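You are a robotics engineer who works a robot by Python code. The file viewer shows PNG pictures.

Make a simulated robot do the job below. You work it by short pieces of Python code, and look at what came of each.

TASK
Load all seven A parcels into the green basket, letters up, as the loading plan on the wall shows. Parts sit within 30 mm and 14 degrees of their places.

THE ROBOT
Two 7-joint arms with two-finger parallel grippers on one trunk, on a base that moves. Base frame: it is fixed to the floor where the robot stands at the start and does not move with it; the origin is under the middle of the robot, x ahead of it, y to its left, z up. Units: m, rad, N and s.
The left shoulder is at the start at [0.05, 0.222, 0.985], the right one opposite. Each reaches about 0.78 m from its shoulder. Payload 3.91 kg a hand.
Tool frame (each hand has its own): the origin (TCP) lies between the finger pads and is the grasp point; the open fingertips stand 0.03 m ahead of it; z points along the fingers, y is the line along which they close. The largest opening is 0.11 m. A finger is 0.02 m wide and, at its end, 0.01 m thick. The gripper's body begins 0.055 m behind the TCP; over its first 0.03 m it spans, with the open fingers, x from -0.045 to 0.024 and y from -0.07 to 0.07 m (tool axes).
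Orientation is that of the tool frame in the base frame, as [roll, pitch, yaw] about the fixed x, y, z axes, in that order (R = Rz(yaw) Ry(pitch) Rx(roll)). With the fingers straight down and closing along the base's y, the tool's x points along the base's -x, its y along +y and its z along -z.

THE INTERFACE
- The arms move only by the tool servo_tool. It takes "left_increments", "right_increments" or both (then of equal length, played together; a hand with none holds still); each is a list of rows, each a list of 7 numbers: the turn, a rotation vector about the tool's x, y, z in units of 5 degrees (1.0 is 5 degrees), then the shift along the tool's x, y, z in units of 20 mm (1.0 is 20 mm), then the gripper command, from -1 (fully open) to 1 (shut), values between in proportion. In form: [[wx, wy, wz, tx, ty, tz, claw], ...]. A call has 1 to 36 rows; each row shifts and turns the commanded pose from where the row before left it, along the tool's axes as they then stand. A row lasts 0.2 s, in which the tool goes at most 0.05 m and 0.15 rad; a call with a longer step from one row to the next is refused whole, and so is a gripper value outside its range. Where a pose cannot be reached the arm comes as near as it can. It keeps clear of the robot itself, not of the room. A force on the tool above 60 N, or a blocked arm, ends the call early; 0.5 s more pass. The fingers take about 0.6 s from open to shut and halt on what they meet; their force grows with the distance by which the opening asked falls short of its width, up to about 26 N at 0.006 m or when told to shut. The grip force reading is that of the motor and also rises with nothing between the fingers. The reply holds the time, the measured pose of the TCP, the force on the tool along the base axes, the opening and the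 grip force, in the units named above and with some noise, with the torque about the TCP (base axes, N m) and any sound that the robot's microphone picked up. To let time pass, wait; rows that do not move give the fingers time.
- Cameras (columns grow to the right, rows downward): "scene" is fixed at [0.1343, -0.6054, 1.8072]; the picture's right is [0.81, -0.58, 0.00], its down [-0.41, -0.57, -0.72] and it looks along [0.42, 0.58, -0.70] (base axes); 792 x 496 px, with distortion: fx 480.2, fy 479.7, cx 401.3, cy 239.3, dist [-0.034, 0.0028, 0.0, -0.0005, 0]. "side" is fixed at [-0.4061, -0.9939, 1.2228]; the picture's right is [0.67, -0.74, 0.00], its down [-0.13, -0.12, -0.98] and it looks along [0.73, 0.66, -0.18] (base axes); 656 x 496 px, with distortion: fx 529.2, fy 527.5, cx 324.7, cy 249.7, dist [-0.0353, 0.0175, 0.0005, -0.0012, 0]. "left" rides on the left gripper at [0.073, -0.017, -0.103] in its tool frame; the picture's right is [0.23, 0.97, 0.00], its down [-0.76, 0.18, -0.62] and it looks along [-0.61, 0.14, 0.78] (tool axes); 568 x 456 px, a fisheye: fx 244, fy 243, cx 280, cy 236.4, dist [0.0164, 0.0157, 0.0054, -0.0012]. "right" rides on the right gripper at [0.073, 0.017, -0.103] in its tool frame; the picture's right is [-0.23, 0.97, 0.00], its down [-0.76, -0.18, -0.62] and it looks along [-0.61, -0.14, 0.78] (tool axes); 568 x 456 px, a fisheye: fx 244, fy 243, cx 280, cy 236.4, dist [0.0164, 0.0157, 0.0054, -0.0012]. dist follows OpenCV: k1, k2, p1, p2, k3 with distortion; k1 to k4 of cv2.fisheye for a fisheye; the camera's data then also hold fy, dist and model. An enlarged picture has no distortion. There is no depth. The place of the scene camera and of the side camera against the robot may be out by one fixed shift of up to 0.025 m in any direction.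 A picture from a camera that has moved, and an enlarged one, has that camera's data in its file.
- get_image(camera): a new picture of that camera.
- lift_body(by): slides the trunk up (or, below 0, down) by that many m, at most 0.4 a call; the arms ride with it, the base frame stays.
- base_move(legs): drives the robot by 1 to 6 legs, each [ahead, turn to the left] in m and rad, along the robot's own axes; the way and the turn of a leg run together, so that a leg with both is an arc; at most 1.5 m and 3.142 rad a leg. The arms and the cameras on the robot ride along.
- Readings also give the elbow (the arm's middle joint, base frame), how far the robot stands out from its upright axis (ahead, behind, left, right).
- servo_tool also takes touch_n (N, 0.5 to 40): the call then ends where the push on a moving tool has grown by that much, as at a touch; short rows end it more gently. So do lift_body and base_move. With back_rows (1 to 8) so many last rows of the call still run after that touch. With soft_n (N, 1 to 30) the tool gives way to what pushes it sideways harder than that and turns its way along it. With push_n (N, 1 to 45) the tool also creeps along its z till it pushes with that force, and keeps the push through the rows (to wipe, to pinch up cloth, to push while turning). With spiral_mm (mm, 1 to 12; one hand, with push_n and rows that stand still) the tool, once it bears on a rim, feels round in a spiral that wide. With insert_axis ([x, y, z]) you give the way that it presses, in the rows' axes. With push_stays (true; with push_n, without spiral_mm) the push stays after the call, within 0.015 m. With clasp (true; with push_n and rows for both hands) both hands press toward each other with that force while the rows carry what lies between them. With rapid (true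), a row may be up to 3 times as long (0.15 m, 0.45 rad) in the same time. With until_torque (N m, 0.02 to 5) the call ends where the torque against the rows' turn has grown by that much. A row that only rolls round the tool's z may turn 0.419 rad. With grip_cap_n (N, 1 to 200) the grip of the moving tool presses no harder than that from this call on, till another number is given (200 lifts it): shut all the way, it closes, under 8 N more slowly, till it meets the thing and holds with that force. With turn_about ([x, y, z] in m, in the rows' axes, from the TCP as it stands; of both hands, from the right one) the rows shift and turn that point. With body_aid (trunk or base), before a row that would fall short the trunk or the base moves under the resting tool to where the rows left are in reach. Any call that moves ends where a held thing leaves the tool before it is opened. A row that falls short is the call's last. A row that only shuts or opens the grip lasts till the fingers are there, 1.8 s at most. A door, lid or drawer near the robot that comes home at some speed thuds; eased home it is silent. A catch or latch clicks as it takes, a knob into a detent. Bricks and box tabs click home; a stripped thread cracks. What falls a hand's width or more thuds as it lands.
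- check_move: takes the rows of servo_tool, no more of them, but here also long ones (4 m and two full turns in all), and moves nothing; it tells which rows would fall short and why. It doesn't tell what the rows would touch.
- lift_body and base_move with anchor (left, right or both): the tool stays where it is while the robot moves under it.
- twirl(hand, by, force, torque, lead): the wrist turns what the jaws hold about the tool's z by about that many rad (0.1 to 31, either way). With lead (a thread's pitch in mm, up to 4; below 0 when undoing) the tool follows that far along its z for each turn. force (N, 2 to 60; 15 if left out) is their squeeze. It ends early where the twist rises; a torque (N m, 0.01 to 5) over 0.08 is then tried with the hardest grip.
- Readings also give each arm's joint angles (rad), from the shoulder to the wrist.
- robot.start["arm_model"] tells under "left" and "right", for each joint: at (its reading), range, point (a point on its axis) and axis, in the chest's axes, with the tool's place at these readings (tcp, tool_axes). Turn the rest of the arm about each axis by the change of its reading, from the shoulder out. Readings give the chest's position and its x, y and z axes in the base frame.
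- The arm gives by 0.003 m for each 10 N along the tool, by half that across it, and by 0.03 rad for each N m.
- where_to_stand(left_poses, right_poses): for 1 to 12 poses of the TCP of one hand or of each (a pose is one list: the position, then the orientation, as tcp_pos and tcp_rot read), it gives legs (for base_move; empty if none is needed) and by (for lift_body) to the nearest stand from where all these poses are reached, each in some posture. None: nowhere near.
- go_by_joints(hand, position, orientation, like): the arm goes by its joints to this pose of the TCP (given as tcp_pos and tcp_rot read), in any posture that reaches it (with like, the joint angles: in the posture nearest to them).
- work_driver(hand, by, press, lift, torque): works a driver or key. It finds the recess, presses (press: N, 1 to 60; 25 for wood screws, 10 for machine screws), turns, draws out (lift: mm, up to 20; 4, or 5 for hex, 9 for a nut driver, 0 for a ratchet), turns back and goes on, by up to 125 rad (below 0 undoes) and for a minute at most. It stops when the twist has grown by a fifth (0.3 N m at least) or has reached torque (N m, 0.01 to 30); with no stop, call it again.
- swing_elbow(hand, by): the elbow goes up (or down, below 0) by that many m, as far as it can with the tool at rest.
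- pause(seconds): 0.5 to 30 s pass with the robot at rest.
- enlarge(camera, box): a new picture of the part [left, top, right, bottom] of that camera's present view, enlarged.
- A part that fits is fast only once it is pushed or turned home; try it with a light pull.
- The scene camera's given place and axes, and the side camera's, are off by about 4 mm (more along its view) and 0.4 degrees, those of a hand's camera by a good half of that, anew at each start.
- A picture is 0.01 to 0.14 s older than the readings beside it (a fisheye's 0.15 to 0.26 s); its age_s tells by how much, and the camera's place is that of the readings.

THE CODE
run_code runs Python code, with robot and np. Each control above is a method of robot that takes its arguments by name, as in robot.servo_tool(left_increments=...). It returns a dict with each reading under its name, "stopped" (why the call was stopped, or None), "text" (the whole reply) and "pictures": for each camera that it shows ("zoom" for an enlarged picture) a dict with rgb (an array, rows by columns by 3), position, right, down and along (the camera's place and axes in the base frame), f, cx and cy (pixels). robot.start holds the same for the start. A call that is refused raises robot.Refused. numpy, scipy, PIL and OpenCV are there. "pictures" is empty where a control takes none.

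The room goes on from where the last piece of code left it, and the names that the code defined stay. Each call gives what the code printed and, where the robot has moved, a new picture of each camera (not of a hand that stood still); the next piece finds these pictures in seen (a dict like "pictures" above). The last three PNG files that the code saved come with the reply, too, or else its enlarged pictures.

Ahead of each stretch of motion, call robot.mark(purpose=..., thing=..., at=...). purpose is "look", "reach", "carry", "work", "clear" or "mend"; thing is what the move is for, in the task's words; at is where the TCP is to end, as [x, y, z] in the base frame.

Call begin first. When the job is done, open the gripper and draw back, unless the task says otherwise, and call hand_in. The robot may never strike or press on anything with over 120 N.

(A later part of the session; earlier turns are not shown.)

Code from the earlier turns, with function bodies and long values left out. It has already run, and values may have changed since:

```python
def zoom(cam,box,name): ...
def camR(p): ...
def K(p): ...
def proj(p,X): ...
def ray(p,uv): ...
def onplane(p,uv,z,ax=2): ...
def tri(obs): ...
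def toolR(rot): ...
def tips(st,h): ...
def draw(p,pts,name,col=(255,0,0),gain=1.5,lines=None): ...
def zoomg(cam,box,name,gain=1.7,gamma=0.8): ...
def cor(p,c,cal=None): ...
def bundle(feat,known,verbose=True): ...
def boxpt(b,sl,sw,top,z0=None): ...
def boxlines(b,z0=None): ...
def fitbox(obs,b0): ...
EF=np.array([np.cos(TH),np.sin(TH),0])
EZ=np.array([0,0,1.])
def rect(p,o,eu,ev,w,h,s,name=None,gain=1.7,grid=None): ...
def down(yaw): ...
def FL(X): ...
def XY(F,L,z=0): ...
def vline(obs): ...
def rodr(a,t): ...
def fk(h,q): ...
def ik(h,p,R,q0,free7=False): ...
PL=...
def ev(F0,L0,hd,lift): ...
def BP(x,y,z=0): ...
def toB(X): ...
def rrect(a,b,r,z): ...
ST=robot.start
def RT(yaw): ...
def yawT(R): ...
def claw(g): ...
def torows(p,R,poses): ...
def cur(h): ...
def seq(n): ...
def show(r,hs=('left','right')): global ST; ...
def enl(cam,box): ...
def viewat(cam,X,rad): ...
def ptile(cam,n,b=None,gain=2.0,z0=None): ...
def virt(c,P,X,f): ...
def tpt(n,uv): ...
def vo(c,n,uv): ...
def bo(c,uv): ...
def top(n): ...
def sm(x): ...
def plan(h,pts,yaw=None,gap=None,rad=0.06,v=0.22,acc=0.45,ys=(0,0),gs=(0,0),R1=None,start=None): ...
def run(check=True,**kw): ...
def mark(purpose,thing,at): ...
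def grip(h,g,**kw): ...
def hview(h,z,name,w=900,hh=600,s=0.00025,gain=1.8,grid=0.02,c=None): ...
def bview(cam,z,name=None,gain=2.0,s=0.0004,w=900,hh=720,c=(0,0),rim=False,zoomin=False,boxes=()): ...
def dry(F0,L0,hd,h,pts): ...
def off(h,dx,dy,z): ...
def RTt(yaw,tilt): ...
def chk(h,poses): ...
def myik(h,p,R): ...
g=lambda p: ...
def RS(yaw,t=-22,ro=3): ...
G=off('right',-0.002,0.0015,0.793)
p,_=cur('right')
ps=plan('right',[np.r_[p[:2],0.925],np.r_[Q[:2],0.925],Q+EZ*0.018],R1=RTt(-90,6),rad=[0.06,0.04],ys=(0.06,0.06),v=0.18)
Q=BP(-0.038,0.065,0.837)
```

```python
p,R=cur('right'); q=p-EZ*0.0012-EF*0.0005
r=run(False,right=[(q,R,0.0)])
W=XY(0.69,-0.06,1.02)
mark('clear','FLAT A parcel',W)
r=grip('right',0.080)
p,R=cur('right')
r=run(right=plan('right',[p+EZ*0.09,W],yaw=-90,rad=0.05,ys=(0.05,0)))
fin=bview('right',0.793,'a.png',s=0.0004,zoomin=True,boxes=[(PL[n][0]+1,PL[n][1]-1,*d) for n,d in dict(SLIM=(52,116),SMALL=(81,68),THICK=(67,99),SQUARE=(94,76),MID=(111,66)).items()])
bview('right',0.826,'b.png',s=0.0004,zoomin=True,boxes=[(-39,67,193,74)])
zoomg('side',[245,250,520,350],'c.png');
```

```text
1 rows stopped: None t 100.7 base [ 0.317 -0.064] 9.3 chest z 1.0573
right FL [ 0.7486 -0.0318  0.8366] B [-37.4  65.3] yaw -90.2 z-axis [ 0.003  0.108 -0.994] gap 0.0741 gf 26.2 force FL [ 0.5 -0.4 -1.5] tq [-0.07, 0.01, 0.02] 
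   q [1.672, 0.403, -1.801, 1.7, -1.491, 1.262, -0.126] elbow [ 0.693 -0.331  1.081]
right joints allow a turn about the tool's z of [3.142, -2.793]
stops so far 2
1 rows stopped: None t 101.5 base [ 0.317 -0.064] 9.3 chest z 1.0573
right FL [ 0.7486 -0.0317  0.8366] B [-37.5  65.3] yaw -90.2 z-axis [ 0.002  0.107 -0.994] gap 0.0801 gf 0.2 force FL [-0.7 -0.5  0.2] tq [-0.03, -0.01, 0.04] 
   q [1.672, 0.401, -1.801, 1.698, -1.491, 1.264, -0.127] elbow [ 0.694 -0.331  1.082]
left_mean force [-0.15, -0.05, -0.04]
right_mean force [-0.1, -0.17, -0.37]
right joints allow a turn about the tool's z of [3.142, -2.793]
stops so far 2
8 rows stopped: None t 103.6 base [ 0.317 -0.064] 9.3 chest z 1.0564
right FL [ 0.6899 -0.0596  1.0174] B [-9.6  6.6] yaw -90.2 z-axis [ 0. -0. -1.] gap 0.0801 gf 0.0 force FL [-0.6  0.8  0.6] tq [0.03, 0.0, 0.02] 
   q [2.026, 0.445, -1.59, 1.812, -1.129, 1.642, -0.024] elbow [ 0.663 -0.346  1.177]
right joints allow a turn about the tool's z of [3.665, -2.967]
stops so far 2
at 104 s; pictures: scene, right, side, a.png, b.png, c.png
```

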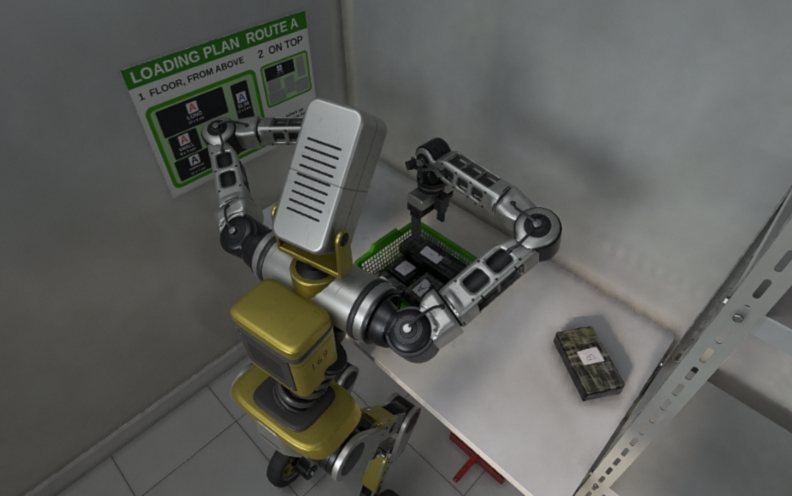

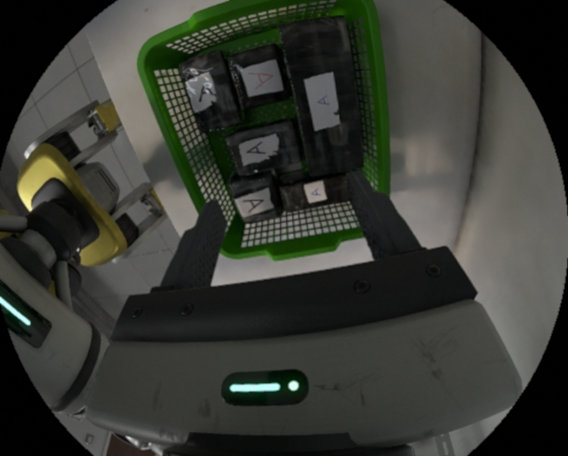

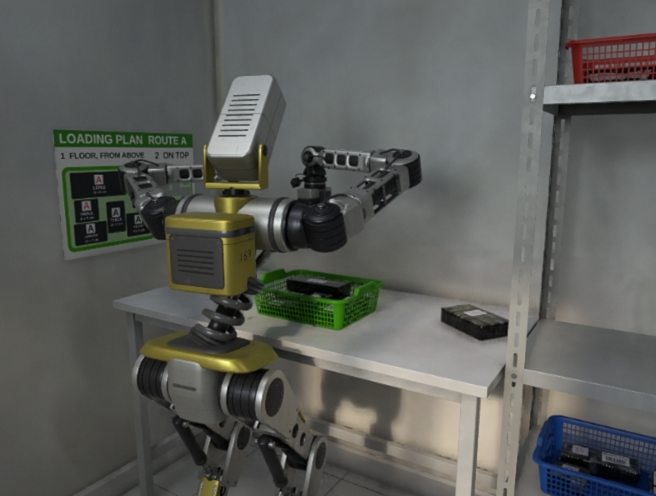

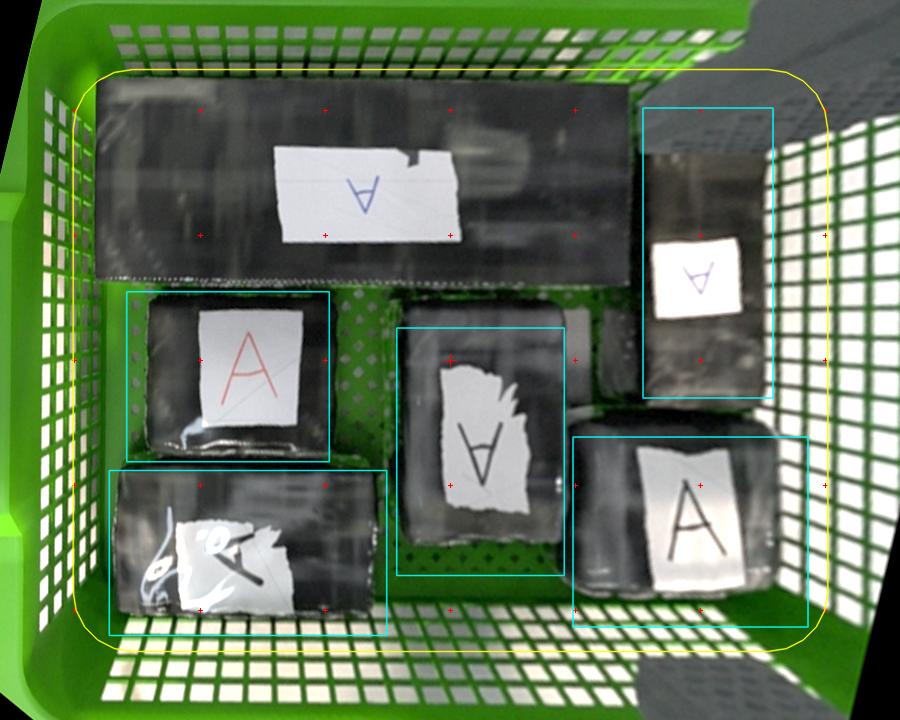

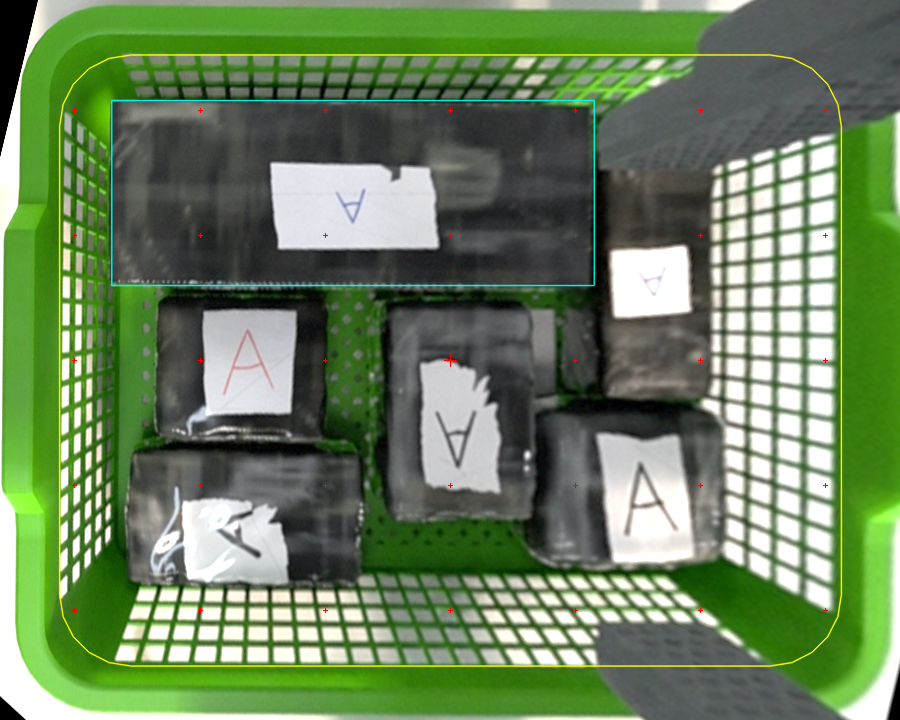

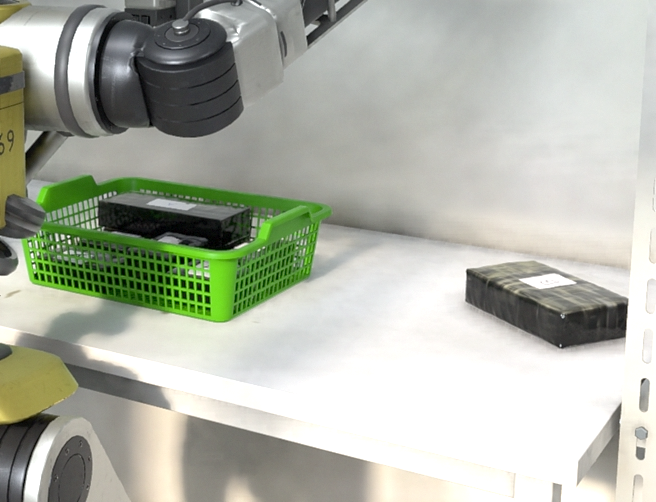

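Request:
hand_in()

```text
Handed in.
```

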